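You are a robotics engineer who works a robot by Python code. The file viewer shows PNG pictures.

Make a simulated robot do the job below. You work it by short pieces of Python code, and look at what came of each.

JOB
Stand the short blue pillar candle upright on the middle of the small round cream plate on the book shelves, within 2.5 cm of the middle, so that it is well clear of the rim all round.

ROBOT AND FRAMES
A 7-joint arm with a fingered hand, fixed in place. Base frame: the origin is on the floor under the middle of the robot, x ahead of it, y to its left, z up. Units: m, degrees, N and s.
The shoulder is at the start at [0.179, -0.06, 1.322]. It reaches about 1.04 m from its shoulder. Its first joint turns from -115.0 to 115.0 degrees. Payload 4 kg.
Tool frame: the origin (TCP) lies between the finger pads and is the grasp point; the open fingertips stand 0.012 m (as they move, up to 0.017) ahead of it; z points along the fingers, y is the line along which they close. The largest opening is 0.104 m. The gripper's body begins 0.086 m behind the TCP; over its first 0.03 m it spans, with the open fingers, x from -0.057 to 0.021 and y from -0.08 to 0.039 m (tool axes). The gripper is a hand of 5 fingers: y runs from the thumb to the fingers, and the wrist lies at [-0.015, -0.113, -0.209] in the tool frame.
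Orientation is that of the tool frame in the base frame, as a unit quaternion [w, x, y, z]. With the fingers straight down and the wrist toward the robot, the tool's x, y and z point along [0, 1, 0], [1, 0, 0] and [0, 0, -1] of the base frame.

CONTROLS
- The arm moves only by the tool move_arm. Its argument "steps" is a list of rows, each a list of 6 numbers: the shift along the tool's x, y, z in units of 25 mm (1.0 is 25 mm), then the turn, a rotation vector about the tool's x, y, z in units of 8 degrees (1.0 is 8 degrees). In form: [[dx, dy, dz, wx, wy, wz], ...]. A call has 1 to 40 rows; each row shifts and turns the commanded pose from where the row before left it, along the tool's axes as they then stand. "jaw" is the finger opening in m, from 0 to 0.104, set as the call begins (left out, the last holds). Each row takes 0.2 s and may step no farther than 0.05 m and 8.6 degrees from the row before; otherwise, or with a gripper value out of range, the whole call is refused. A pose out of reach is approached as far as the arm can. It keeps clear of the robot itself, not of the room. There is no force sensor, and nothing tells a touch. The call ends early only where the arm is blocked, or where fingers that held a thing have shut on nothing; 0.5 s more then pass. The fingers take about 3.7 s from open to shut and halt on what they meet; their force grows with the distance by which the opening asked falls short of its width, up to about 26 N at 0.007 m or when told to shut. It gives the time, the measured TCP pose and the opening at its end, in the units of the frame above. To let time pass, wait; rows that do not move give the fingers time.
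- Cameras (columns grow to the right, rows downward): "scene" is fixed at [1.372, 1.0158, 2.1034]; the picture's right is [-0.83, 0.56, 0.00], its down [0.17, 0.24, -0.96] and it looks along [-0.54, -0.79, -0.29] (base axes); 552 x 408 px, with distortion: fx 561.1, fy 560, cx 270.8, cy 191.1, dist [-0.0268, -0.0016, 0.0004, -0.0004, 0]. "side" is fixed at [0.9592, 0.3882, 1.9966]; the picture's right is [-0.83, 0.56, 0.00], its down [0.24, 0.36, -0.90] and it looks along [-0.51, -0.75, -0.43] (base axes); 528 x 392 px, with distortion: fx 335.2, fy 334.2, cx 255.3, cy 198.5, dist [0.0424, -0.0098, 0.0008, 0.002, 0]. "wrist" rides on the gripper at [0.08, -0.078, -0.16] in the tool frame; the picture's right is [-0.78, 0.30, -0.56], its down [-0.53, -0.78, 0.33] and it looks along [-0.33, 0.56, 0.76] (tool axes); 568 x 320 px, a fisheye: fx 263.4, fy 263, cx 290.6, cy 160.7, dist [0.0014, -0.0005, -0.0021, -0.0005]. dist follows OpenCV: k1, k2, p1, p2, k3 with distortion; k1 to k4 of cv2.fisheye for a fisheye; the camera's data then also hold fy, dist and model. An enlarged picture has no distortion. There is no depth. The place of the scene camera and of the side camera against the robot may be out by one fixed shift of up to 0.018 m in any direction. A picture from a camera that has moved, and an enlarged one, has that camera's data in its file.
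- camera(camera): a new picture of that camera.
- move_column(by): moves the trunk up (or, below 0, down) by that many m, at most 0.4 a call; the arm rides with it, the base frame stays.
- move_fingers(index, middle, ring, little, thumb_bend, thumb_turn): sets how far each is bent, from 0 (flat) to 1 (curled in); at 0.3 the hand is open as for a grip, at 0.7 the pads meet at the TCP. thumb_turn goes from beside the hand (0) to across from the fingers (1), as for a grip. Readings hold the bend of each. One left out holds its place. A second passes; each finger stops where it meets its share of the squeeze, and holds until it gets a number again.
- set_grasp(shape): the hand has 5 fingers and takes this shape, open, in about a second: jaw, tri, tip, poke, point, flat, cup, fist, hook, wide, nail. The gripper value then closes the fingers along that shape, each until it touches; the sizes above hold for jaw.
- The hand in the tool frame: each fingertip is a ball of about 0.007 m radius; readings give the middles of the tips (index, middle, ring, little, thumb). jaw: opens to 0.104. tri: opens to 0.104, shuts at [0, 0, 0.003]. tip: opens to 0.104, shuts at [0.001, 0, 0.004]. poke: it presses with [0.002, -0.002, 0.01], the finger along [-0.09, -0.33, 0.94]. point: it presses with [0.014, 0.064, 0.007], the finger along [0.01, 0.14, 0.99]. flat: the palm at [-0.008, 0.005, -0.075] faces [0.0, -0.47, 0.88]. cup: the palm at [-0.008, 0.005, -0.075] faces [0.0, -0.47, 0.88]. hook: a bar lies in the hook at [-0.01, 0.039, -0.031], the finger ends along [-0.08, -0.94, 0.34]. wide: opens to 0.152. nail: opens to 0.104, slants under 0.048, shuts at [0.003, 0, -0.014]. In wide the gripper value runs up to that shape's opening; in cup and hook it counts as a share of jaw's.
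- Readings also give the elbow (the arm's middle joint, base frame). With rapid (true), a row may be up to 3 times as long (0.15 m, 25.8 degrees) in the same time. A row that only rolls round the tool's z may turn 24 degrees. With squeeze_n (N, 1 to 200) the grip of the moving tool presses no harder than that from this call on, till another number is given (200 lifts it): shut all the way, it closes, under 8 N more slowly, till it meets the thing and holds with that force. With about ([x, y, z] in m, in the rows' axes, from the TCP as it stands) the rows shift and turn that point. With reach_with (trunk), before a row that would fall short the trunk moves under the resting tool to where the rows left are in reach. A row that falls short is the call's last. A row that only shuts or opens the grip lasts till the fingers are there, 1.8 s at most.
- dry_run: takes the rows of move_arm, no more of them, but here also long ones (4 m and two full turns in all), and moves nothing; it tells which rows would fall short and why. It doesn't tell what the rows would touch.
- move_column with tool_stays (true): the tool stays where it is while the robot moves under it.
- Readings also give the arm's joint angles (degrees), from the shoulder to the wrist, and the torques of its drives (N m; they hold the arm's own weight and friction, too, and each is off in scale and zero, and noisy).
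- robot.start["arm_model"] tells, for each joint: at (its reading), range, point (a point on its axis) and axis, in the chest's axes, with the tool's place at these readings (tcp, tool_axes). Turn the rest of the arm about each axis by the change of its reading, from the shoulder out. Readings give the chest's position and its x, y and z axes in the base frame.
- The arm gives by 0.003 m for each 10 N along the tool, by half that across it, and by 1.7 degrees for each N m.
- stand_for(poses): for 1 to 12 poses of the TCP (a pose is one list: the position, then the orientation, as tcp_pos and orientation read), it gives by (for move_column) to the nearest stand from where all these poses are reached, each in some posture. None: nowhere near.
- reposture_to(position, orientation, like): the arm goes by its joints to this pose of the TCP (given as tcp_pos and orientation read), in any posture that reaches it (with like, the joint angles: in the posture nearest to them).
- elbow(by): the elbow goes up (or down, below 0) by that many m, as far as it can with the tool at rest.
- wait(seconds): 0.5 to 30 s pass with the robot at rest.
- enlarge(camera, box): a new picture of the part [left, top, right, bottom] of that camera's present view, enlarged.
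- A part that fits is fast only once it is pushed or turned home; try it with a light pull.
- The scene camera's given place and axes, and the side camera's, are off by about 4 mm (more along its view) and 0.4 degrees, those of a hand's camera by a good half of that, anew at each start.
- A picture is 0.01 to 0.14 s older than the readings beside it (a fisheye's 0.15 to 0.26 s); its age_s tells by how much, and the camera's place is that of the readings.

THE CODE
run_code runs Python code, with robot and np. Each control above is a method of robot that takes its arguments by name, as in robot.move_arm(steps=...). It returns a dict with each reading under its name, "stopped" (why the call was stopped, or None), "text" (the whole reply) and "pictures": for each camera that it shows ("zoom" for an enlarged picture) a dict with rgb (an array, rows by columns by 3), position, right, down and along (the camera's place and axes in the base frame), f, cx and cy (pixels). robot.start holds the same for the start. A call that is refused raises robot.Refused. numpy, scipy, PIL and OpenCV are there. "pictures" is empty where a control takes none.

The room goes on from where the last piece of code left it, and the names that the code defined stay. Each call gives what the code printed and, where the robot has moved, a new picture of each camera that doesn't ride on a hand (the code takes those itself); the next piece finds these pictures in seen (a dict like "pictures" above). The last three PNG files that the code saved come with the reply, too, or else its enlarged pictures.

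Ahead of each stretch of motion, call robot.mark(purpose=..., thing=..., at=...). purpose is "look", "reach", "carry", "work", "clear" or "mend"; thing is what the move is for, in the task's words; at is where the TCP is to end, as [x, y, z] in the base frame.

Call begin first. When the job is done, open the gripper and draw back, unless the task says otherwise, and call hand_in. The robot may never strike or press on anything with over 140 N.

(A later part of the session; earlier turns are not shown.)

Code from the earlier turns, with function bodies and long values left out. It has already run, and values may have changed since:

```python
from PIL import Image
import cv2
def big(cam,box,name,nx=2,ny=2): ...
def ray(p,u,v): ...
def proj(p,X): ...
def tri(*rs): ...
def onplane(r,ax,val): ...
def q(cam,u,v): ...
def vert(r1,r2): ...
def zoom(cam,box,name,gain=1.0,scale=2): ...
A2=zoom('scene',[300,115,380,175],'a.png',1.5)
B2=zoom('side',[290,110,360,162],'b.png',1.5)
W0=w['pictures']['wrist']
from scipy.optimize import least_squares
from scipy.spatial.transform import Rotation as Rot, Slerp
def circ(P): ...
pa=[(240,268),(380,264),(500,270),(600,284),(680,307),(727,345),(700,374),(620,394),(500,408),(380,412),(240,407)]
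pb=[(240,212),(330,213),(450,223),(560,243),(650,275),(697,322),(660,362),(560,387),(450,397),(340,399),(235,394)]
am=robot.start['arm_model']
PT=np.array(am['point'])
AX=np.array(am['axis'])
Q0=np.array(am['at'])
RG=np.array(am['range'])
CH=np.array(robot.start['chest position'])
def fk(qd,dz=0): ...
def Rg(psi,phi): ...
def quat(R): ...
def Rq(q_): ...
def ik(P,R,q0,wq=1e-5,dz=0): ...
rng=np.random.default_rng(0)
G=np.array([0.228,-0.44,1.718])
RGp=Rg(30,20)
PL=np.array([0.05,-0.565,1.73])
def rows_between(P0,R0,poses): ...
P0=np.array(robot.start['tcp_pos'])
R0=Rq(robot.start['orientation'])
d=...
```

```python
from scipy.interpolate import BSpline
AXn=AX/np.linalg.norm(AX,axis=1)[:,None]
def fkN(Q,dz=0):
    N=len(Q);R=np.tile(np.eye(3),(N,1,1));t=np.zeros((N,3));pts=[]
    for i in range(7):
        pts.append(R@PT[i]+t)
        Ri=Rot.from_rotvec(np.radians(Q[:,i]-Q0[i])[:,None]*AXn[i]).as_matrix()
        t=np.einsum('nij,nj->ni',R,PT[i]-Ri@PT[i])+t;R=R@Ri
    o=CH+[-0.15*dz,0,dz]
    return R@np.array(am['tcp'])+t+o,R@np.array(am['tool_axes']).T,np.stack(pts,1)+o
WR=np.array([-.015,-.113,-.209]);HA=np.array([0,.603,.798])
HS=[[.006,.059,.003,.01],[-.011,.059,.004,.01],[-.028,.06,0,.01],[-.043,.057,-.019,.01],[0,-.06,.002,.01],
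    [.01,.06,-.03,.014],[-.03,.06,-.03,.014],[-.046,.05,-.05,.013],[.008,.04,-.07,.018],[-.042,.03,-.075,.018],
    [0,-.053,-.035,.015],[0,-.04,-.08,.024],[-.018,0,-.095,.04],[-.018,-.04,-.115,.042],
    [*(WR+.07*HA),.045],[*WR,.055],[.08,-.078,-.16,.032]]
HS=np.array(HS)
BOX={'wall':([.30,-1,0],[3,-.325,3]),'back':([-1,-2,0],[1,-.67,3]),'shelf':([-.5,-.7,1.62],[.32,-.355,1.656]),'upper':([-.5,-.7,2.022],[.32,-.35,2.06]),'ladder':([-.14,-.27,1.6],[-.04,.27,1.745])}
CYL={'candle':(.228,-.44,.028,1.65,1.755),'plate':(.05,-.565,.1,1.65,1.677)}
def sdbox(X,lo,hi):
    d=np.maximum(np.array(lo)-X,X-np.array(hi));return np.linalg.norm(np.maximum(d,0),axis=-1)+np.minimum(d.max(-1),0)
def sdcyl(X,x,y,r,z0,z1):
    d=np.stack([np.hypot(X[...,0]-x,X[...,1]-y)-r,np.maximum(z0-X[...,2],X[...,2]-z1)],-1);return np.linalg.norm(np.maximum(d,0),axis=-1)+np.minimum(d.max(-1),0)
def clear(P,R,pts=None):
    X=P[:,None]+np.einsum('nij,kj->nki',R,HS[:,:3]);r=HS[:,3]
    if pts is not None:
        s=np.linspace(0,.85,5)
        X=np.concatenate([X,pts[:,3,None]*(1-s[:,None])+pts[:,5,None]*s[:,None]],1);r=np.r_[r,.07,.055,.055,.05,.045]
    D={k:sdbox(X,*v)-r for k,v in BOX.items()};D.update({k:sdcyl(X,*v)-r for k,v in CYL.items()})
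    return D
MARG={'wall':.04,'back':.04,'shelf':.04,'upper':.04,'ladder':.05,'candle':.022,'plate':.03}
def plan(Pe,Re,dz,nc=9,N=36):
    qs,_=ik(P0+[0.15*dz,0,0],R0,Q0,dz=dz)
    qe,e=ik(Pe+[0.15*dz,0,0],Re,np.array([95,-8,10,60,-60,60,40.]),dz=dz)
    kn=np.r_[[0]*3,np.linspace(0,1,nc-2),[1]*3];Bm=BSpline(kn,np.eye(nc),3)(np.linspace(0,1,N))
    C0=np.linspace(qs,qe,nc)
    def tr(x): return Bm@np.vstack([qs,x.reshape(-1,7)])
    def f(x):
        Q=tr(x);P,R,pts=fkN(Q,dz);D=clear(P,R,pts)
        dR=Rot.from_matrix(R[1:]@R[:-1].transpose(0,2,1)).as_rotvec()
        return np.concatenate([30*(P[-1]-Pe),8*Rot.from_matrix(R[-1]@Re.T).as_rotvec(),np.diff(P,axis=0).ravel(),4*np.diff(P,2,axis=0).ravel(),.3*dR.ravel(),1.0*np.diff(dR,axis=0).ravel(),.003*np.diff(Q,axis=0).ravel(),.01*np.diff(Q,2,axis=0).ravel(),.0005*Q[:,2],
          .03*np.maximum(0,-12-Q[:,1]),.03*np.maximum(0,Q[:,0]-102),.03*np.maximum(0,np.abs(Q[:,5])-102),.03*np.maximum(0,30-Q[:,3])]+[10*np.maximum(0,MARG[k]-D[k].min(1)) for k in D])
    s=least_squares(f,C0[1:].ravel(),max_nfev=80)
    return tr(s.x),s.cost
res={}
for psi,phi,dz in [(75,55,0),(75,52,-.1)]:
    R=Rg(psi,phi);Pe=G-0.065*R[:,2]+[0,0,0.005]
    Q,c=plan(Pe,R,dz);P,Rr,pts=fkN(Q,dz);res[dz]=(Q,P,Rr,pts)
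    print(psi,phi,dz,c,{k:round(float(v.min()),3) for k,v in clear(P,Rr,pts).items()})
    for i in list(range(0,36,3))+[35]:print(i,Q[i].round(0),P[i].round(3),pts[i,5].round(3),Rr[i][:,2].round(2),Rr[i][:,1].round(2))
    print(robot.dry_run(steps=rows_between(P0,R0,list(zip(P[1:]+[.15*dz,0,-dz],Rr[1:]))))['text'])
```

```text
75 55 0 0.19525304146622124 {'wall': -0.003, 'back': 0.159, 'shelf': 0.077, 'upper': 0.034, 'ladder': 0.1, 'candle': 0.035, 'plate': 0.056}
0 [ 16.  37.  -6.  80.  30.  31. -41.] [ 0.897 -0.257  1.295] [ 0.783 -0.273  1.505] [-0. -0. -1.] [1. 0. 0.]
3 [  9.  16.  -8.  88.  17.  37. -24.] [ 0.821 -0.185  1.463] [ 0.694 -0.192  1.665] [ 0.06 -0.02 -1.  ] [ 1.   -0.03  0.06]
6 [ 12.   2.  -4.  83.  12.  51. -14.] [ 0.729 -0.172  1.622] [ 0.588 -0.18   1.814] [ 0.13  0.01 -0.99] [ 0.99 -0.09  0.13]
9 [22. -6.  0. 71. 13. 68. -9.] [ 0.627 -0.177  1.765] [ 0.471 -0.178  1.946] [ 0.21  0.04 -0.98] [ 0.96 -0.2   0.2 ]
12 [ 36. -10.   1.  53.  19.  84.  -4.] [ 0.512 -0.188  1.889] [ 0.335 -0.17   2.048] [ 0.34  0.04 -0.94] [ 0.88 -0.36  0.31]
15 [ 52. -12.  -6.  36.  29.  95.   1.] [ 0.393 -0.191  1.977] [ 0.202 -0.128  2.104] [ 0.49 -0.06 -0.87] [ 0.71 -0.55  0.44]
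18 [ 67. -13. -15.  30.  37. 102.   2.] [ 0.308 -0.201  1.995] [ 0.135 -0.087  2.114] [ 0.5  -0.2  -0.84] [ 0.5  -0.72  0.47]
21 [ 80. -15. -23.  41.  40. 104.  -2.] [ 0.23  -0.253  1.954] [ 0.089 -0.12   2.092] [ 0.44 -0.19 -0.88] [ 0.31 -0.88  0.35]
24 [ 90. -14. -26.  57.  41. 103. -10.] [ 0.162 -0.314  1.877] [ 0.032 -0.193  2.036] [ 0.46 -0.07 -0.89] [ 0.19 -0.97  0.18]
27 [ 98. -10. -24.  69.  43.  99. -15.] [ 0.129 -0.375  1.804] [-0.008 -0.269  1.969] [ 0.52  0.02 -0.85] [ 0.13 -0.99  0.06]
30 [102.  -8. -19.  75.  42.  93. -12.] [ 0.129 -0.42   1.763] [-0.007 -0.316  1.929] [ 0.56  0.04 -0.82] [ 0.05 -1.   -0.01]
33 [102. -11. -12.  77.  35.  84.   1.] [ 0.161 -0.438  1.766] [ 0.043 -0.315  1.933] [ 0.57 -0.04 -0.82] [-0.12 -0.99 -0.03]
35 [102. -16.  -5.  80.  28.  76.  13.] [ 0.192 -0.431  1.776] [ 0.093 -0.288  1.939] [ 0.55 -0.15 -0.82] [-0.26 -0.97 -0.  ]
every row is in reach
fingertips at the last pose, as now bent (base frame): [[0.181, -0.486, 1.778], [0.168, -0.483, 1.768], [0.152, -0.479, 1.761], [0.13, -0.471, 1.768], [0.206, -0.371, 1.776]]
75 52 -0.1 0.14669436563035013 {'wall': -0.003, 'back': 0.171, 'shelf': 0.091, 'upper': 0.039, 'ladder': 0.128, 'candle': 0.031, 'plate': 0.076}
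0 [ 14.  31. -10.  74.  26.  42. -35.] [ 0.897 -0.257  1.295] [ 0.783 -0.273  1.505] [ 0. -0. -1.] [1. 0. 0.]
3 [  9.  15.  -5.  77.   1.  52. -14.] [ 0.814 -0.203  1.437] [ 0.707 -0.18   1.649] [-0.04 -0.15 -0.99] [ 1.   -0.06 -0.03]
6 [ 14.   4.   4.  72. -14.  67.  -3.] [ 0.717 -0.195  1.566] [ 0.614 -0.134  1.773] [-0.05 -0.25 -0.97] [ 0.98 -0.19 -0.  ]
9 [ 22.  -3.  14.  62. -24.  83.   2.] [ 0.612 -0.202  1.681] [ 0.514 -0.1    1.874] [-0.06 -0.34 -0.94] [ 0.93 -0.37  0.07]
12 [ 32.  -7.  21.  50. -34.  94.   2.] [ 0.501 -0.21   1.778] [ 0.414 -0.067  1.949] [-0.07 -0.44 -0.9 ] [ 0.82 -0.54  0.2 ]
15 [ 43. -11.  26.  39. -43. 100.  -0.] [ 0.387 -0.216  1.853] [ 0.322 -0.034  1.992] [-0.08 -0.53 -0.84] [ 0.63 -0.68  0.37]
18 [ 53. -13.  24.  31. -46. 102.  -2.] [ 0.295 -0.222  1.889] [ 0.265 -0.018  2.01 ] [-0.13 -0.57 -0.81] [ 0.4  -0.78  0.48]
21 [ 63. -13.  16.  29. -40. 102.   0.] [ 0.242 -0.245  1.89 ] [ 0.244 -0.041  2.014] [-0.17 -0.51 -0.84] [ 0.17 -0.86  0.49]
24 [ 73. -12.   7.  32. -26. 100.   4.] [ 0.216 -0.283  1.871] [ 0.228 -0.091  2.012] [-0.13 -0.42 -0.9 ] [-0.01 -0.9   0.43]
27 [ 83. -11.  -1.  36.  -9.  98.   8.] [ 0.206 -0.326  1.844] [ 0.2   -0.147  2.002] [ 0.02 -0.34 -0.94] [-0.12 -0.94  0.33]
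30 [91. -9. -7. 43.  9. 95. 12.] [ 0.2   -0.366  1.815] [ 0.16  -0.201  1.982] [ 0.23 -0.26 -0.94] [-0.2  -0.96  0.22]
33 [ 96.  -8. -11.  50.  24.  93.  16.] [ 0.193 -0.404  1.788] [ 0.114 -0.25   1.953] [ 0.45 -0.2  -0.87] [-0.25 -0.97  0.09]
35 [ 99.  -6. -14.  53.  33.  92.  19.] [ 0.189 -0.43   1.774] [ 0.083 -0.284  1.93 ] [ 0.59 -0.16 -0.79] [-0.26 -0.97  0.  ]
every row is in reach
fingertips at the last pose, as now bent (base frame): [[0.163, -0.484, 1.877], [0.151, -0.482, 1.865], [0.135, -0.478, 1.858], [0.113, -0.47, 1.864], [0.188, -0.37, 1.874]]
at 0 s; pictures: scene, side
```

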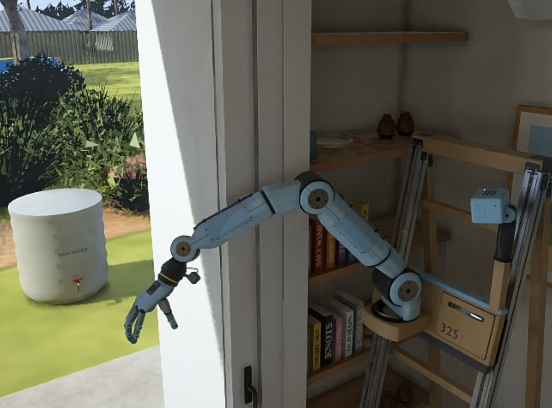

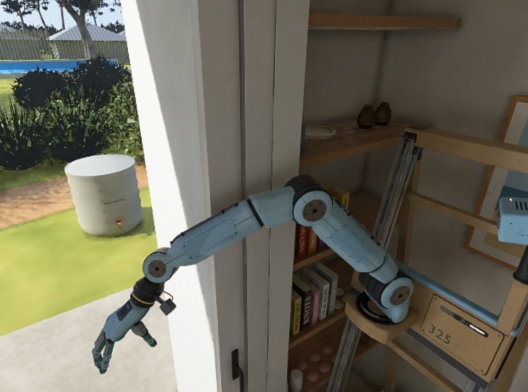

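```python
robot.mark(purpose='reach',thing='short blue pillar candle',at=[float(x) for x in G])
st=robot.move_column(by=-0.1,tool_stays=True)
print(st['text'])
Q,P,Rr,pts=res[-.1]
CAMp=R0.T@(W0['position']-P0);CAMR=R0.T@np.c_[W0['right'],W0['down'],W0['along']]
def wcam(P,R):
    c=dict(W0);c['position']=P+R@CAMp;M=R@CAMR;c['right'],c['down'],c['along']=M.T;return c
for i in range(16,36,2):
    print(i,proj(wcam(P[i],Rr[i]),[[.228,-.44,1.745],[.228,-.44,1.653],[.05,-.565,1.66],[.31,-.33,1.8]]).round(0).tolist(), round(clear(P[i:i+1],Rr[i:i+1])['wall'].min(),3))
def resample(Ps,Rs,vmax=0.04,wmax=6.0,ramp=3):
    Ps=np.array(Ps);rs=Rot.from_matrix(np.array(Rs))
    ds=np.maximum(np.linalg.norm(np.diff(Ps,axis=0),axis=1)/vmax,np.degrees((rs[1:]*rs[:-1].inv()).magnitude())/wmax)+1e-9
    s=np.r_[0,np.cumsum(ds)];n=int(np.ceil(s[-1]+ramp-1))
    k=np.arange(n);v=np.minimum(1,np.minimum(k+1,n-k)/ramp);u=np.clip(np.cumsum(v)/v.sum()*s[-1],0,s[-1])
    return list(zip(np.c_[[np.interp(u,s,Ps[:,j]) for j in range(3)]].T,Slerp(s,rs)(u).as_matrix()))
def cur(): return np.array(st['tcp_pos']),Rq(st['orientation'])
pc,rc=cur()
seg=resample([pc]+list(P[1:23]),[rc]+list(Rr[1:23]))
rows1=rows_between(pc,rc,seg);print(len(rows1),robot.dry_run(steps=rows1)['text'])
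print(robot.dry_run(steps=rows_between(pc,rc,list(zip(P[1:],Rr[1:]))+[(G,Rg(75,52)),(G+[0,0,.035],Rg(75,52)),(PL+[0,0,.025],Rg(30,52)),(PL,Rg(30,52))]))['text'])
```

```text
clock: 2.2
tcp_pos: [0.8963, -0.2557, 1.296]
orientation: [-0.001, 0.707, 0.708, 0.0]
gripper_width: 0.1035
shape: jaw
bend: [0.3, 0.3, 0.3, 0.3, 0.3, 0.97]
fingertips: [[0.0063, 0.0583, 0.003], [-0.0116, 0.0589, 0.0038], [-0.0281, 0.0594, 0.0006], [-0.0433, 0.0567, -0.0193], [-0.0002, -0.0591, 0.0011]]
joint angles: [13.7, 30.4, -9.8, 75.3, 26.1, 42.0, -35.1]
joint torques: [-1.54, -23.46, 2.08, -12.37, 0.47, -0.85, 0.07]
elbow: [0.4371, -0.1235, 1.5702]
trunk travel left (down, up): [-0.757, 0.153]
chest position: [0.1986, -0.0007, 1.2212]
chest axes: [[1.0, 0.0, -0.0009], [0.0, 1.0, 0.0005], [0.0009, -0.0005, 1.0]]
16 [[287.0, 252.0], [245.0, 265.0], [300.0, 296.0], [276.0, 227.0]] 0.043
18 [[254.0, 216.0], [215.0, 234.0], [278.0, 261.0], [232.0, 188.0]] 0.04
20 [[232.0, 189.0], [196.0, 213.0], [267.0, 233.0], [199.0, 163.0]] 0.037
22 [[221.0, 172.0], [187.0, 200.0], [265.0, 211.0], [176.0, 151.0]] 0.043
24 [[219.0, 165.0], [188.0, 196.0], [273.0, 197.0], [160.0, 153.0]] 0.057
26 [[226.0, 165.0], [197.0, 200.0], [290.0, 189.0], [150.0, 167.0]] 0.067
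28 [[235.0, 169.0], [212.0, 207.0], [314.0, 183.0], [140.0, 190.0]] 0.069
30 [[244.0, 176.0], [228.0, 215.0], [338.0, 176.0], [127.0, 219.0]] 0.047
32 [[248.0, 184.0], [242.0, 224.0], [361.0, 168.0], [112.0, 252.0]] 0.049
34 [[248.0, 199.0], [255.0, 235.0], [383.0, 160.0], [101.0, 290.0]] 0.075
28 every row is in reach
fingertips at the last pose, as now bent (base frame): [[0.239, -0.306, 1.909], [0.223, -0.308, 1.912], [0.207, -0.306, 1.918], [0.195, -0.295, 1.937], [0.222, -0.203, 1.855]]
every row is in reach
fingertips at the last pose, as now bent (base frame): [[0.0, -0.598, 1.731], [-0.007, -0.587, 1.72], [-0.015, -0.573, 1.712], [-0.025, -0.552, 1.718], [0.099, -0.535, 1.728]]
at 2 s; pictures: scene, side
```

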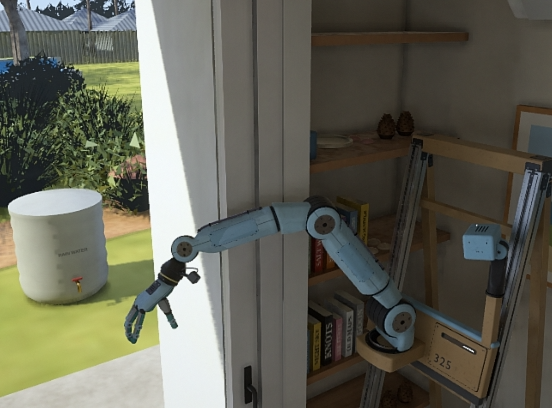

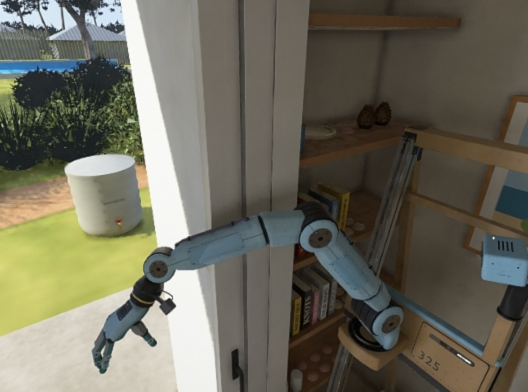

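```python
ii=np.arange(36);Pb=P.copy();Pb[:,1]+=0.012*np.exp(-((ii-17)/7.)**2)
seg=resample([pc]+list(Pb[1:24]),[rc]+list(Rr[1:24]))
rows1=rows_between(pc,rc,seg);d=robot.dry_run(steps=rows1)['text'];print(len(rows1),d)
assert d.startswith('every')
robot.mark(purpose='reach',thing='short blue pillar candle',at=[float(x) for x in G])
st=robot.move_arm(steps=rows1,jaw=0.092)
print(st['text'],seg[-1][0])
def wpic(name,gain=1.3):
    p=robot.camera(camera='wrist')['pictures']['wrist']
    Image.fromarray(cv2.resize((255*(p['rgb']/255.)**(1/gain)).astype(np.uint8),None,fx=2,fy=2,interpolation=cv2.INTER_CUBIC)).save(name);return p
W1=wpic('a.png')
```

```text
28 every row is in reach
fingertips at the last pose, as now bent (base frame): [[0.227, -0.315, 1.901], [0.211, -0.316, 1.903], [0.194, -0.313, 1.909], [0.182, -0.302, 1.927], [0.217, -0.21, 1.85]]
clock: 9.0
tcp_pos: [0.22, -0.2607, 1.8787]
orientation: [0.234, 0.969, 0.003, -0.08]
gripper_width: 0.0916
shape: jaw
bend: [0.34, 0.34, 0.34, 0.35, 0.36, 0.98]
fingertips: [[0.006, 0.0529, 0.0041], [-0.0114, 0.0531, 0.0039], [-0.0275, 0.0539, 0.0], [-0.0426, 0.0529, -0.0164], [-0.0004, -0.0545, 0.003]]
joint angles: [1.3, -12.2, -0.7, 31.1, -85.1, 115.1, 11.1]
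joint torques: [-1.6, 4.45, 3.26, -3.11, -0.28, -1.21, -0.05]
elbow: [0.1461, -0.0609, 1.6425]
joints allow a turn about the tool's z of: [30.0, -20.0]
trunk travel left (down, up): [-0.757, 0.153]
chest position: [0.199, -0.0007, 1.2223]
chest axes: [[1.0, 0.0, -0.0004], [0.0, 1.0, 0.0003], [0.0004, -0.0003, 1.0]] [ 0.22203422 -0.26344872  1.87866924]
at 9 s; pictures: scene, side, a.png
```

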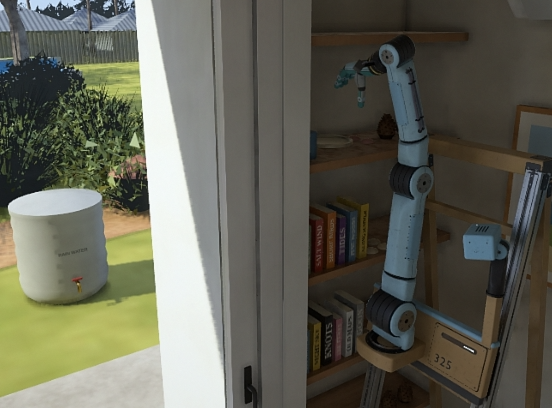

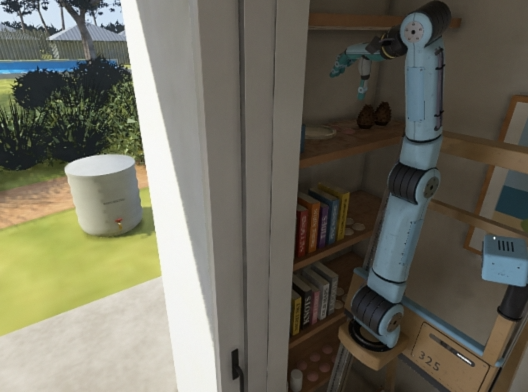

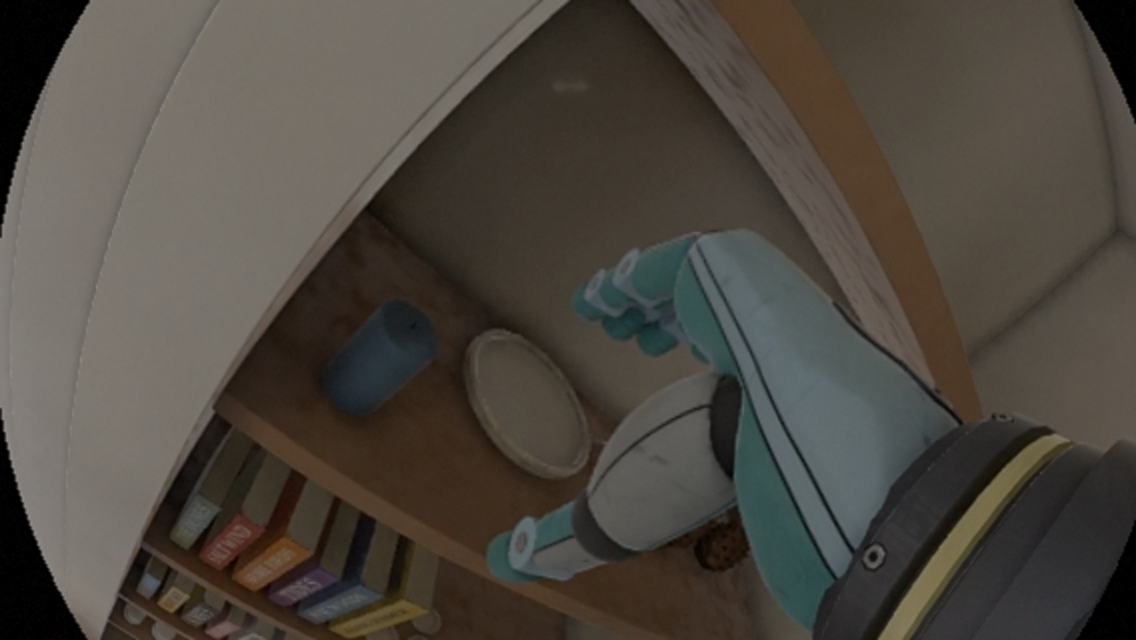

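```python
C1=zoom('wrist',[135,135,245,220],'a.png',1.8)
D1=zoom('wrist',[200,155,330,250],'b.png',1.8)
for p in (C1,D1):print({a:b for a,b in p.items() if a!='rgb'})
print('shelf corner front',onplane(ray(W1,111,195.5),2,1.653),'back',onplane(ray(W1,183,105),2,1.653),'front edge',onplane(ray(W1,240,277),2,1.653))
```

```text
a.png 2232.6 1527.5 400.7 (1136, 1136, 3)
b.png 2142.8 800.1 197.5 (1136, 1136, 3)
{'position': array([ 0.319 , -0.1213,  1.9704]), 'right': array([-0.6683,  0.0141,  0.7438]), 'down': array([-0.6119,  0.5583, -0.5603]), 'along': array([-0.4232, -0.8295, -0.3645]), 'f': 2232.6, 'cx': 1527.5, 'cy': 400.7, 'age_s': 0.222}
{'position': array([ 0.319 , -0.1213,  1.9704]), 'right': array([-0.6683,  0.0141,  0.7438]), 'down': array([-0.6119,  0.5583, -0.5603]), 'along': array([-0.4232, -0.8295, -0.3645]), 'f': 2142.8, 'cx': 800.1, 'cy': 197.5, 'age_s': 0.222}
shelf corner front [ 0.3268 -0.3463  1.653 ] back [ 0.3248 -0.6634  1.653 ] front edge [ 0.0865 -0.3486  1.653 ]
at 9 s; pictures: a.png, b.png
```

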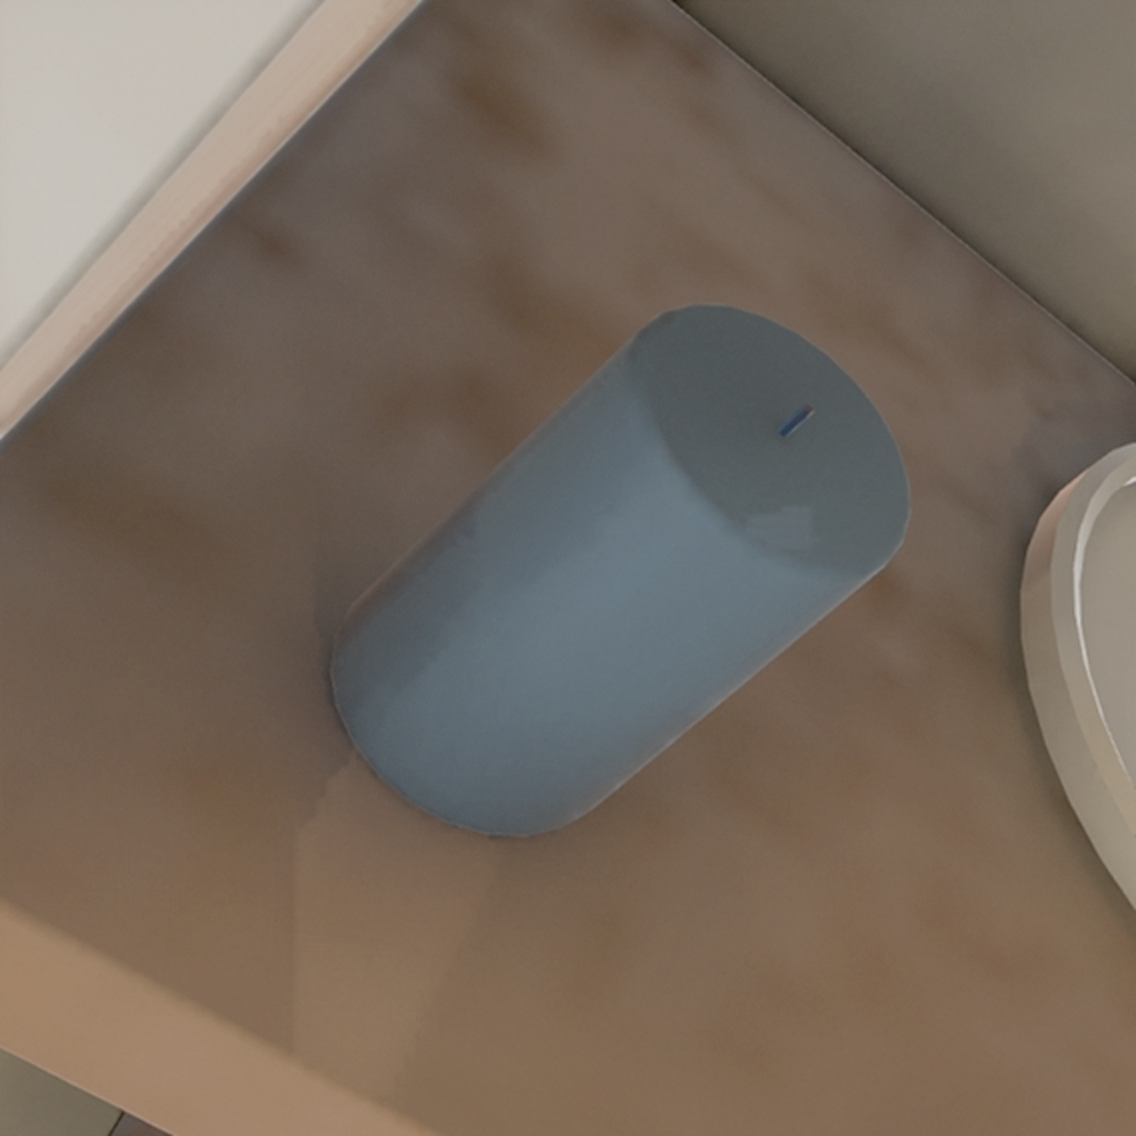

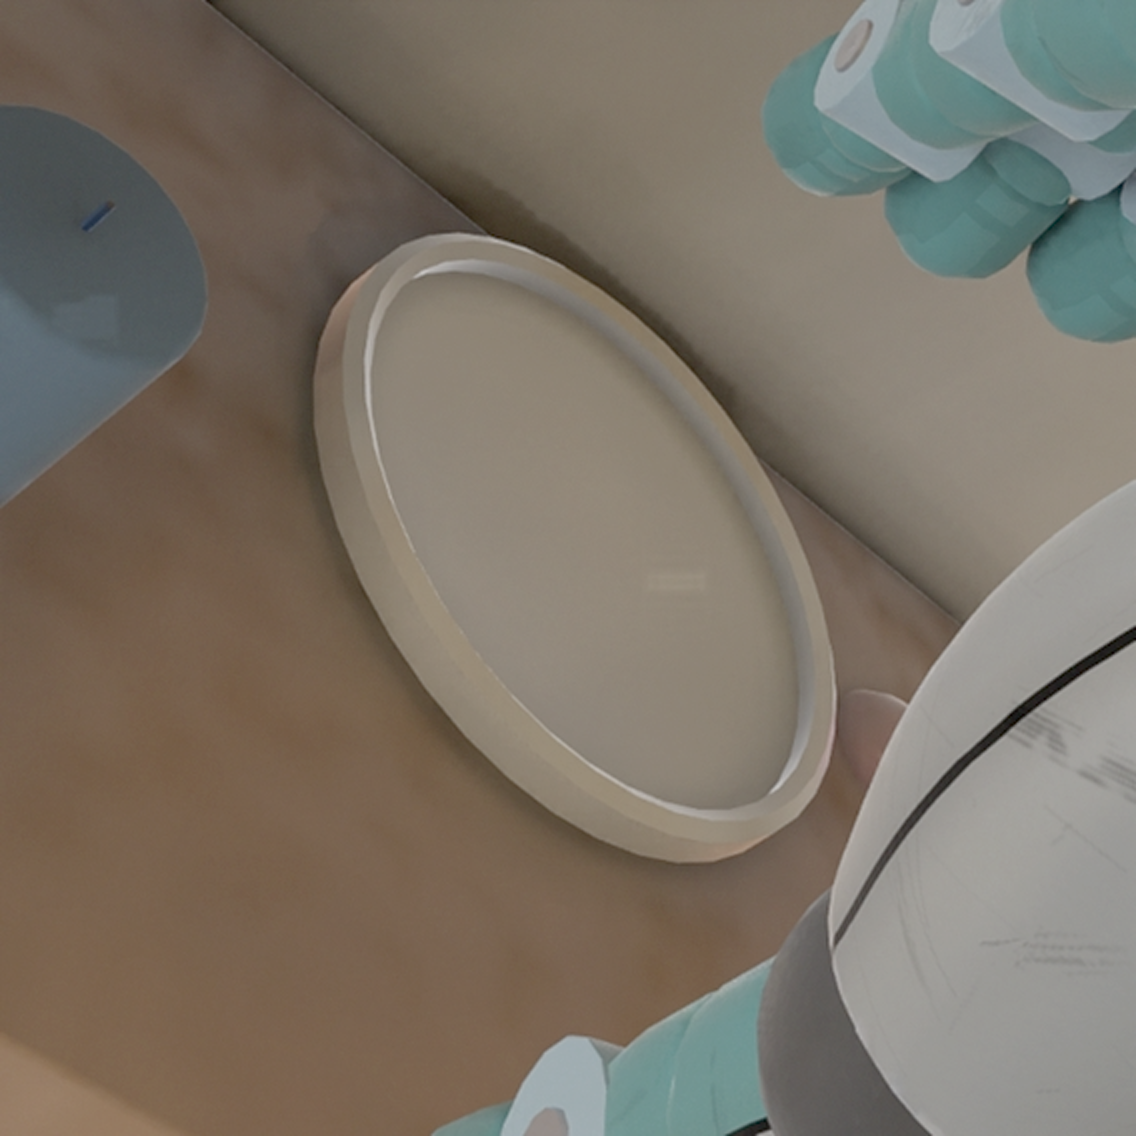

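```python
ctop1=[(632,340),(665,314),(705,305),(760,316),(815,346),(865,392),(897,443),(910,495),(903,540),(885,564)]
cbot1=[(336,640),(331,675),(340,720),(372,768),(420,807),(470,830),(520,836),(560,828)]
prim1=[(400,249),(455,233),(540,253),(620,303),(700,381),(765,470),(810,570),(833,670),(828,750),(790,815),(720,842),(640,825),(560,777),(480,700),(420,610),(375,510),(347,410),(347,330),(365,285)]
for z in (1.735,1.745,1.755):print('top',z,circ([onplane(ray(C1,*p),2,z) for p in ctop1]),onplane(ray(C1,783,433),2,z))
for z in (1.64,1.65,1.66):print('bot',z,circ([onplane(ray(C1,*p),2,z) for p in cbot1]))
for z in (1.665,1.675,1.685):print('rim',z,circ([onplane(ray(D1,*p),2,z) for p in prim1]))
pc,rc=cur();tips=pc+np.array(st['fingertips'])@rc.T
E1=zoom('scene',[322,55,392,115],'a.png',1.6)
F1=zoom('side',[320,40,400,108],'b.png',1.6)
for p,n in ((E1,'a.png'),(F1,'b.png')):
    im=p['rgb'].copy();uv=proj(p,tips);print(uv.round(0))
    for u,v in uv:cv2.circle(im,(int(u),int(v)),3,(255,0,0),-1)
    Image.fromarray(im).save(n)
print('tips in wrist zoom',proj(D1,tips).round(0))
tips1=tips.copy()
```

```text
top 1.735 (array([ 0.2402, -0.4327,  0.0278]), np.float64(0.0008)) [ 0.2397 -0.4346  1.735 ]
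top 1.745 (array([ 0.2435, -0.4194,  0.0267]), np.float64(0.0007)) [ 0.243  -0.4213  1.745 ]
top 1.755 (array([ 0.2469, -0.4063,  0.0255]), np.float64(0.0006)) [ 0.2464 -0.408   1.755 ]
bot 1.64 (array([ 0.2385, -0.4399,  0.0282]), np.float64(0.0004))
bot 1.65 (array([ 0.2409, -0.4303,  0.0274]), np.float64(0.0003))
bot 1.66 (array([ 0.2434, -0.4206,  0.0265]), np.float64(0.0003))
rim 1.665 (array([ 0.0486, -0.5648,  0.0954]), np.float64(0.0022))
rim 1.675 (array([ 0.0575, -0.5503,  0.0923]), np.float64(0.0021))
rim 1.685 (array([ 0.0663, -0.5357,  0.0892]), np.float64(0.002))
a.png 7622.0 -622.1 1858.9 (822, 1104, 3)
b.png 3892.0 -671.7 1828.5 (786, 1056, 3)
[[266. 464.]
 [325. 446.]
 [382. 414.]
 [452. 342.]
 [585. 720.]]
[[207. 430.]
 [260. 412.]
 [312. 382.]
 [382. 310.]
 [530. 680.]]
tips in wrist zoom [[ 845.  112.]
 [ 973.  200.]
 [1110.  262.]
 [1319.  297.]
 [ 518. 1218.]]
at 9 s; pictures: a.png, b.png
```

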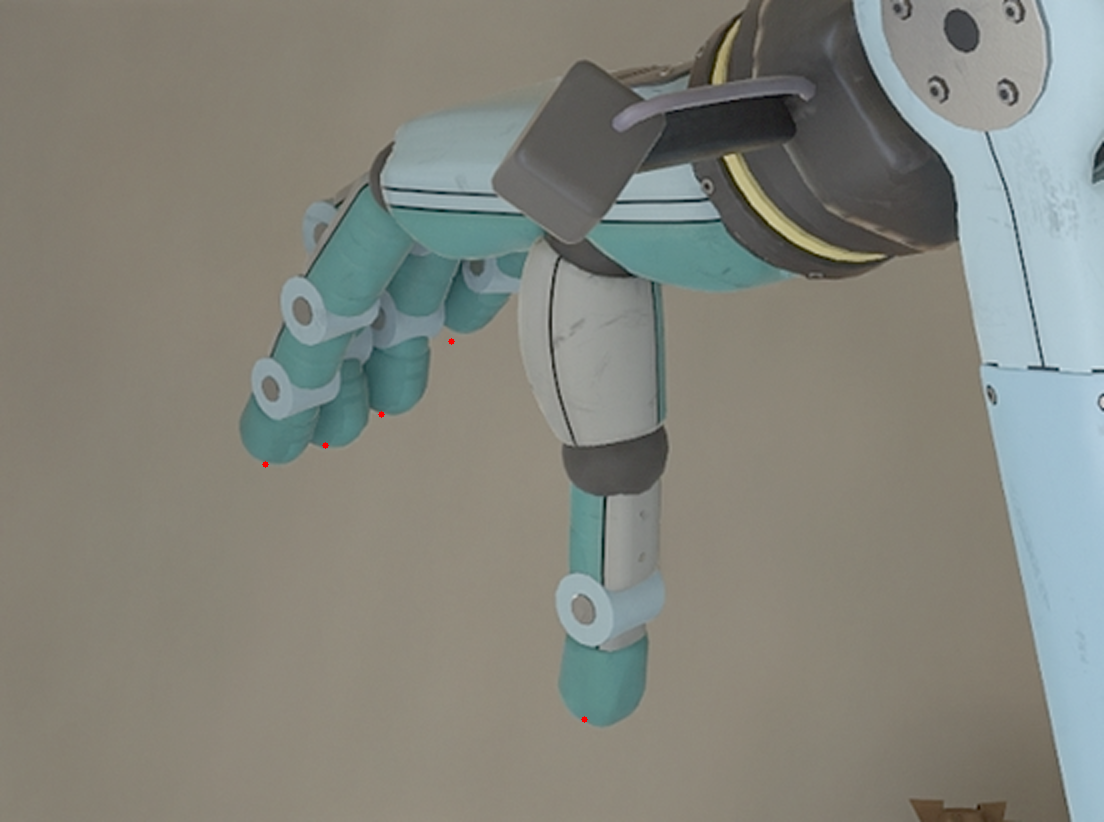

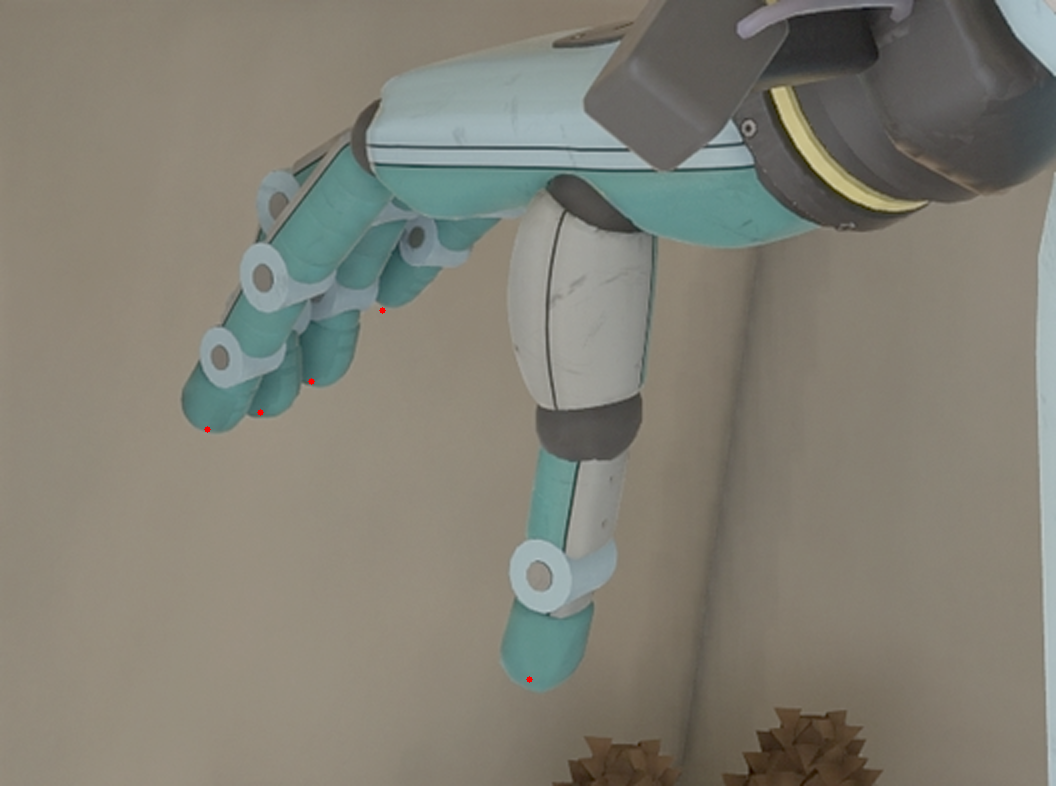

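```python
def shifted(p,s):
    c=dict(p);c['position']=p['position']+s;return c
tE=np.array([(276,430),(337,416),(397,385),(473,308),(603,685)]);tF=np.array([(214,401),(268,388),(326,359),(396,283),(542,650)])
TH=np.linspace(0,2*np.pi,721)
def cres(p,uv,c,r):
    pp=proj(p,np.c_[c[0]+r*np.cos(TH),c[1]+r*np.sin(TH),np.full(len(TH),c[2])]);out=[]
    for u in np.array(uv,float):
        i=np.argmin(np.linalg.norm((pp[:-1]+pp[1:])/2-u,axis=1));t=pp[i+1]-pp[i];t/=np.linalg.norm(t);e=u-pp[i]
        out.append(t[0]*e[1]-t[1]*e[0])
    return np.array(out)/p['f']*((np.array(c)-p['position'])@p['along'])*1000
cA_top=[(143,210),(190,213),(220,221),(237,234),(220,245),(190,250),(143,252)];cA_bot=[(140,610),(180,608),(210,601),(231,587)]
cB_top=[(181,198),(215,208),(238,226),(215,247),(178,256)];cB_bot=[(155,648),(190,638),(213,620)]
EXTRA=[]
def fres(x):
    cx,cy,r,z0,z1_,px,py,R,zr=x[:9];sa=x[9:12];sb=x[12:15]
    a,b=shifted(A2,sa),shifted(B2,sb)
    geo={'top':((cx,cy,z1_),r),'bot':((cx,cy,z0),r),'rim':((px,py,zr),R)}
    obs=[(C1,ctop1,'top'),(C1,cbot1,'bot'),(D1,prim1,'rim'),(a,cA_top,'top'),(a,cA_bot,'bot'),(a,pa,'rim'),(b,cB_top,'top'),(b,cB_bot,'bot'),(b,pb,'rim')]+EXTRA
    return np.concatenate([cres(p,uv,*geo[k]) for p,uv,k in obs]+[(proj(shifted(E1,sa),tips1)-tE).ravel()*.22,(proj(shifted(F1,sb),tips1)-tF).ravel()*.24,sa*50,(sa-sb)*120])
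s=least_squares(fres,[.24,-.435,.0275,1.645,1.735,.055,-.555,.095,1.67,0,0,0,0,0,0],diff_step=None,x_scale=.01)
X=s.x;print(X.round(4),np.sqrt(np.mean(s.fun**2)),np.abs(s.fun).max())
```

```text
[ 0.2408 -0.4283  0.0259  1.6475  1.7407  0.0557 -0.5534  0.0928  1.6727 -0.0136 -0.0208 -0.0096 -0.0043 -0.0067 -0.0071] 1.503439674941179 5.9013216193557305
at 9 s; pictures: none, as the robot has not moved
```

```python
print(s.fun.round(1))
BOX['wall']=([.315,-1,0],[3,-.315,3]);BOX['shelf']=([-.5,-.7,1.61],[.33,-.345,1.65]);BOX['upper']=([-.5,-.7,2.014],[.33,-.345,2.06]);BOX['back']=([-1,-2,0],[1,-.66,3])
CYL['candle']=(.241,-.431,.028,1.647,1.74);CYL['plate']=(.056,-.553,.095,1.647,1.673)
print('upper shelf lower front edge',[onplane(ray(W1,*p),1,-0.35) for p in [(357,0),(420,85),(468,190)]])
PSI,PHI=75,52
Rgr=Rg(PSI,PHI);hh=np.array([np.sin(np.radians(PSI)),-np.cos(np.radians(PSI)),0])
G=np.array([.241,-.431,1.709])+.003*hh
pre=G-0.06*Rgr[:,2]
def bez(pts,n=30):
    from math import comb
    t=np.linspace(0,1,n)[:,None];m=len(pts)-1
    return sum(comb(m,i)*t**i*(1-t)**(m-i)*np.array(p) for i,p in enumerate(pts))
pc,rc=cur()
Pp=bez([pc,pc+[-.018,-.075,-.045],pre+[-.012,.02,.025],pre]);Rp=Slerp([0,1],Rot.from_matrix([rc,Rgr]))(np.linspace(0,1,30)).as_matrix()
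print({k:round(float(v.min()),3) for k,v in clear(Pp,Rp).items()})
seg=resample(Pp,Rp,vmax=.025,wmax=5)
for p_,r_ in seg: print(p_.round(3),(p_+r_@WR).round(3),np.linalg.norm(p_+r_@WR-[.198,-.06,1.223]).round(3))
rows2=rows_between(pc,rc,seg)
PL=np.array([.056,-.553,1.72])
print(robot.dry_run(steps=rows_between(pc,rc,seg+[(G,Rgr),(G+[0,0,.04],Rgr),(PL+[0,0,.03],Rg(30,PHI)),(PL,Rg(30,PHI))]))['text'])
```

```text
[ 3.7  1.3 -0.  -0.8 -1.  -0.9 -0.9 -0.8  0.2  1.4  0.4 -0.7 -1.4 -2.3 -2.5 -2.  -1.2  0.1 -0.9 -0.2  0.3  0.5  0.6  1.   0.2 -0.4 -1.1 -1.6 -0.1  1.   1.4
  1.5  0.3 -0.8 -0.5 -0.4 -1.   0.8  1.2  0.9  0.9 -0.  -0.3 -0.6 -5.4 -3.7  0.   5.5  0.4  0.6  0.8  0.7  0.  -0.3  0.6  0.1  0.4  1.   2.   1.4  1.   0.7
  0.6  0.9 -5.9 -1.1  5.   1.8  1.7  1.4  0.9 -0.1 -1.3  0.2  0.1  0.1  0.5  1.   1.3  0.8  1.2 -0.1  0.6 -0.4 -0.5  0.4  0.8  1.6  0.9  0.1  0.8 -0.8 -0.6
 -1.3 -0.2 -0.5  0.6  0.7 -0.7 -1.  -0.5 -1.1 -1.7 -0.3]
upper shelf lower front edge [array([ 0.2851, -0.35  ,  2.0186]), array([ 0.1834, -0.35  ,  2.0223]), array([-0.0007, -0.35  ,  2.0188])]
{'wall': 0.054, 'back': 0.169, 'shelf': 0.079, 'upper': 0.047, 'ladder': 0.164, 'candle': 0.031, 'plate': 0.069}
[ 0.218 -0.267  1.875] [ 0.228 -0.073  2.012] 0.789
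[ 0.215 -0.281  1.866] [ 0.219 -0.089  2.008] 0.785
[ 0.211 -0.301  1.854] [ 0.205 -0.114  2.001] 0.78
[ 0.208 -0.319  1.841] [ 0.191 -0.137  1.993] 0.774
[ 0.205 -0.337  1.828] [ 0.178 -0.16   1.985] 0.768
[ 0.204 -0.354  1.816] [ 0.165 -0.181  1.975] 0.763
[ 0.202 -0.37   1.804] [ 0.153 -0.202  1.965] 0.757
[ 0.202 -0.384  1.793] [ 0.141 -0.221  1.955] 0.752
[ 0.202 -0.396  1.782] [ 0.13  -0.238  1.944] 0.746
[ 0.203 -0.407  1.772] [ 0.119 -0.253  1.933] 0.74
[ 0.205 -0.416  1.764] [ 0.11  -0.266  1.922] 0.734
[ 0.207 -0.42   1.759] [ 0.104 -0.273  1.915] 0.73
[ 0.208 -0.422  1.756] [ 0.102 -0.277  1.912] 0.728
every row is in reach
fingertips at the last pose, as now bent (base frame): [[0.013, -0.587, 1.72], [0.007, -0.575, 1.71], [-0.002, -0.563, 1.703], [-0.012, -0.542, 1.706], [0.103, -0.528, 1.717]]
at 9 s; pictures: scene, side
```

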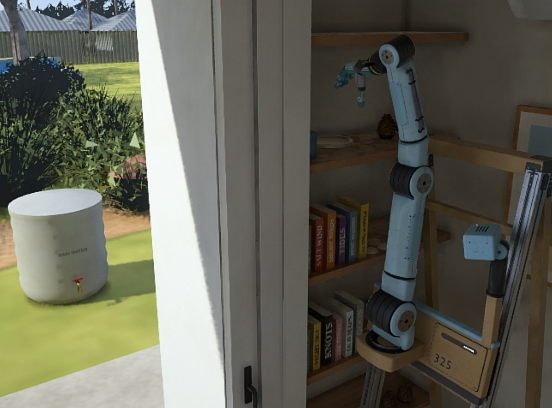

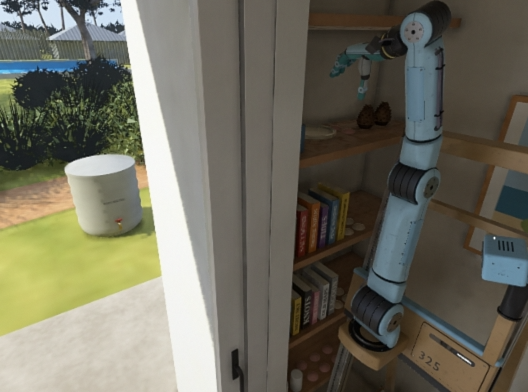

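```python
robot.mark(purpose='reach',thing='short blue pillar candle',at=[float(x) for x in G])
st=robot.move_arm(steps=rows2,jaw=0.085)
print(st['text'],pre)
W2=wpic('a.png')
print(proj(W2,[[.241,-.431,1.738],[.241,-.431,1.647]]))
C2=zoom('wrist',[165,155,295,285],'b.png',1.8)
```

```text
clock: 12.0
tcp_pos: [0.2075, -0.4222, 1.7563]
orientation: [0.042, 0.937, -0.124, 0.323]
gripper_width: 0.0854
shape: jaw
bend: [0.38, 0.37, 0.38, 0.38, 0.36, 0.98]
fingertips: [[0.0056, 0.0496, 0.004], [-0.011, 0.0505, 0.0047], [-0.0264, 0.0503, 0.0002], [-0.0428, 0.0504, -0.0168], [-0.0006, -0.05, 0.0028]]
joint angles: [44.9, -15.9, -39.3, 60.9, 6.9, 83.3, 32.8]
joint torques: [-2.46, 3.56, 4.75, -8.92, 0.53, -1.26, -0.1]
elbow: [0.1187, -0.0156, 1.6362]
joints allow a turn about the tool's z of: [40.0, -120.0]
trunk travel left (down, up): [-0.757, 0.153]
chest position: [0.1989, -0.0009, 1.2222]
chest axes: [[1.0, 0.0, -0.0003], [0.0, 1.0, 0.0004], [0.0003, -0.0004, 1.0]] [ 0.20821678 -0.42221576  1.75628065]
[[245.7501889  208.61892229]
 [260.91403126 243.22491967]]
b.png 1951.0 1100.7 45.7 (1136, 1136, 3)
at 12 s; pictures: scene, side, a.png, b.png
```

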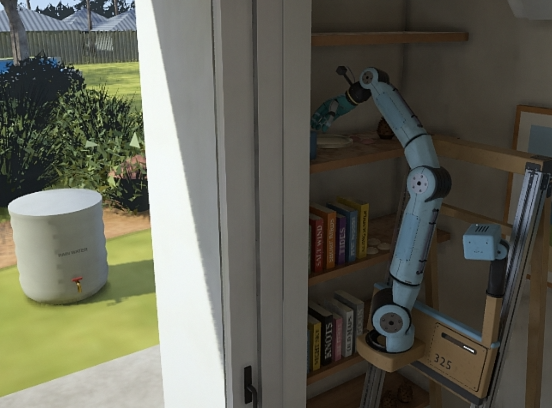

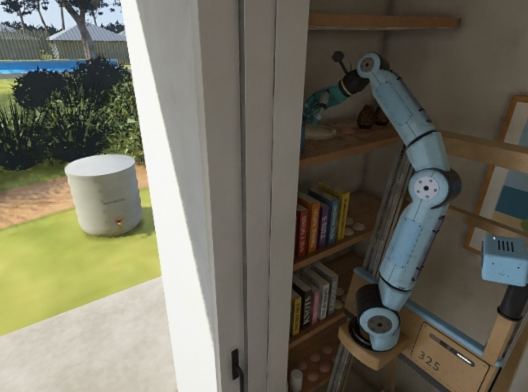

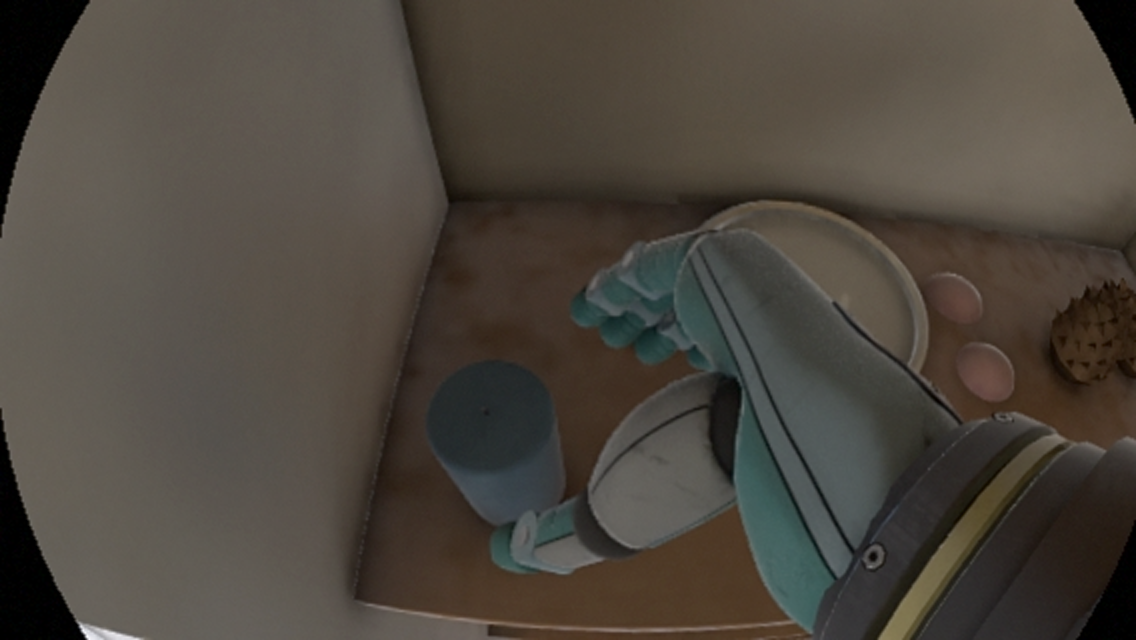

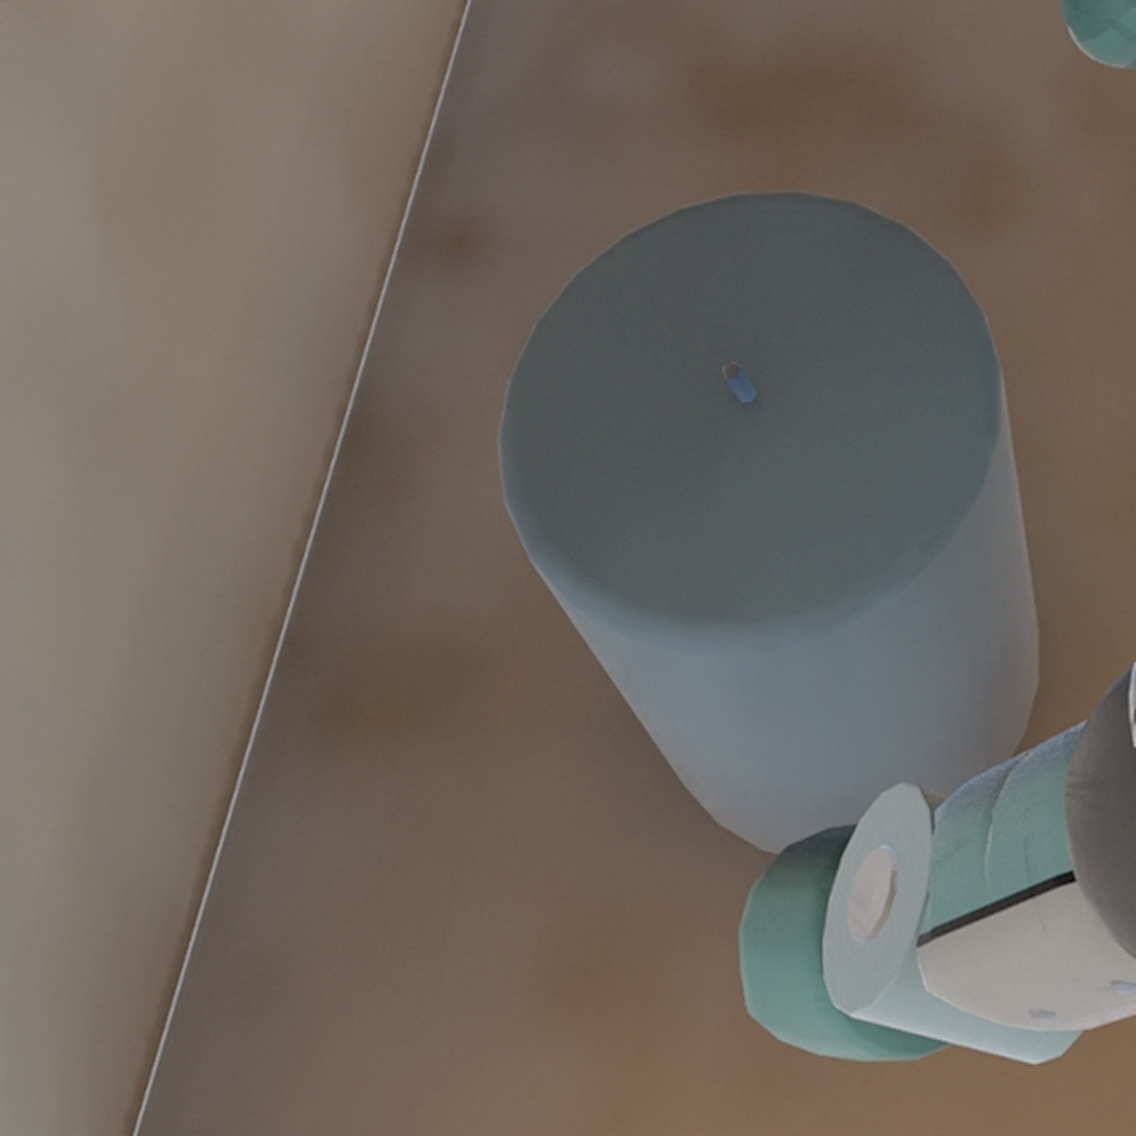

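```python
print('wick base',tri(ray(C1,783,433),ray(C2,747,394)),'tip',tri(ray(C1,809,409),ray(C2,732,370)))
ctop2=[(530,558),(506,500),(499,440),(510,380),(540,320),(600,255),(680,209),(770,192),(860,205),(920,238),(965,285),(993,345),(1002,400)]
cbot2=[(715,820),(760,848),(1020,745),(1036,690),(1039,640)]
for z in (1.73,1.735,1.74):print('top',z,circ([onplane(ray(C2,*p),2,z) for p in ctop2]))
for z in (1.64,1.645,1.65):print('bot',z,circ([onplane(ray(C2,*p),2,z) for p in cbot2]))
print('back corner',tri(ray(W1,183,105),ray(W2,224,101)),'front corner',tri(ray(W1,111,195.5),ray(W2,177.5,299.5)))
D2=zoom('wrist',[345,85,485,205],'a.png',1.8)
```

```text
wick base (array([ 0.2416, -0.4316,  1.7384]), [0.0013, 0.0013]) tip (array([ 0.2418, -0.4307,  1.746 ]), [0.0012, 0.0012])
top 1.73 (array([ 0.2444, -0.4353,  0.0285]), np.float64(0.0003))
top 1.735 (array([ 0.2431, -0.4329,  0.0278]), np.float64(0.0004))
top 1.74 (array([ 0.2418, -0.4305,  0.0271]), np.float64(0.0003))
bot 1.64 (array([ 0.2458, -0.4358,  0.0287]), np.float64(0.0001))
bot 1.645 (array([ 0.2449, -0.4341,  0.0282]), np.float64(0.0001))
bot 1.65 (array([ 0.2441, -0.4327,  0.0278]), np.float64(0.0002))
back corner (array([ 0.3255, -0.6605,  1.6561]), [0.0014, 0.0014]) front corner (array([ 0.3287, -0.3531,  1.646 ]), [0.0023, 0.0023])
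a.png 1546.2 -323.9 690.5 (1136, 1136, 3)
at 12 s; pictures: a.png
```

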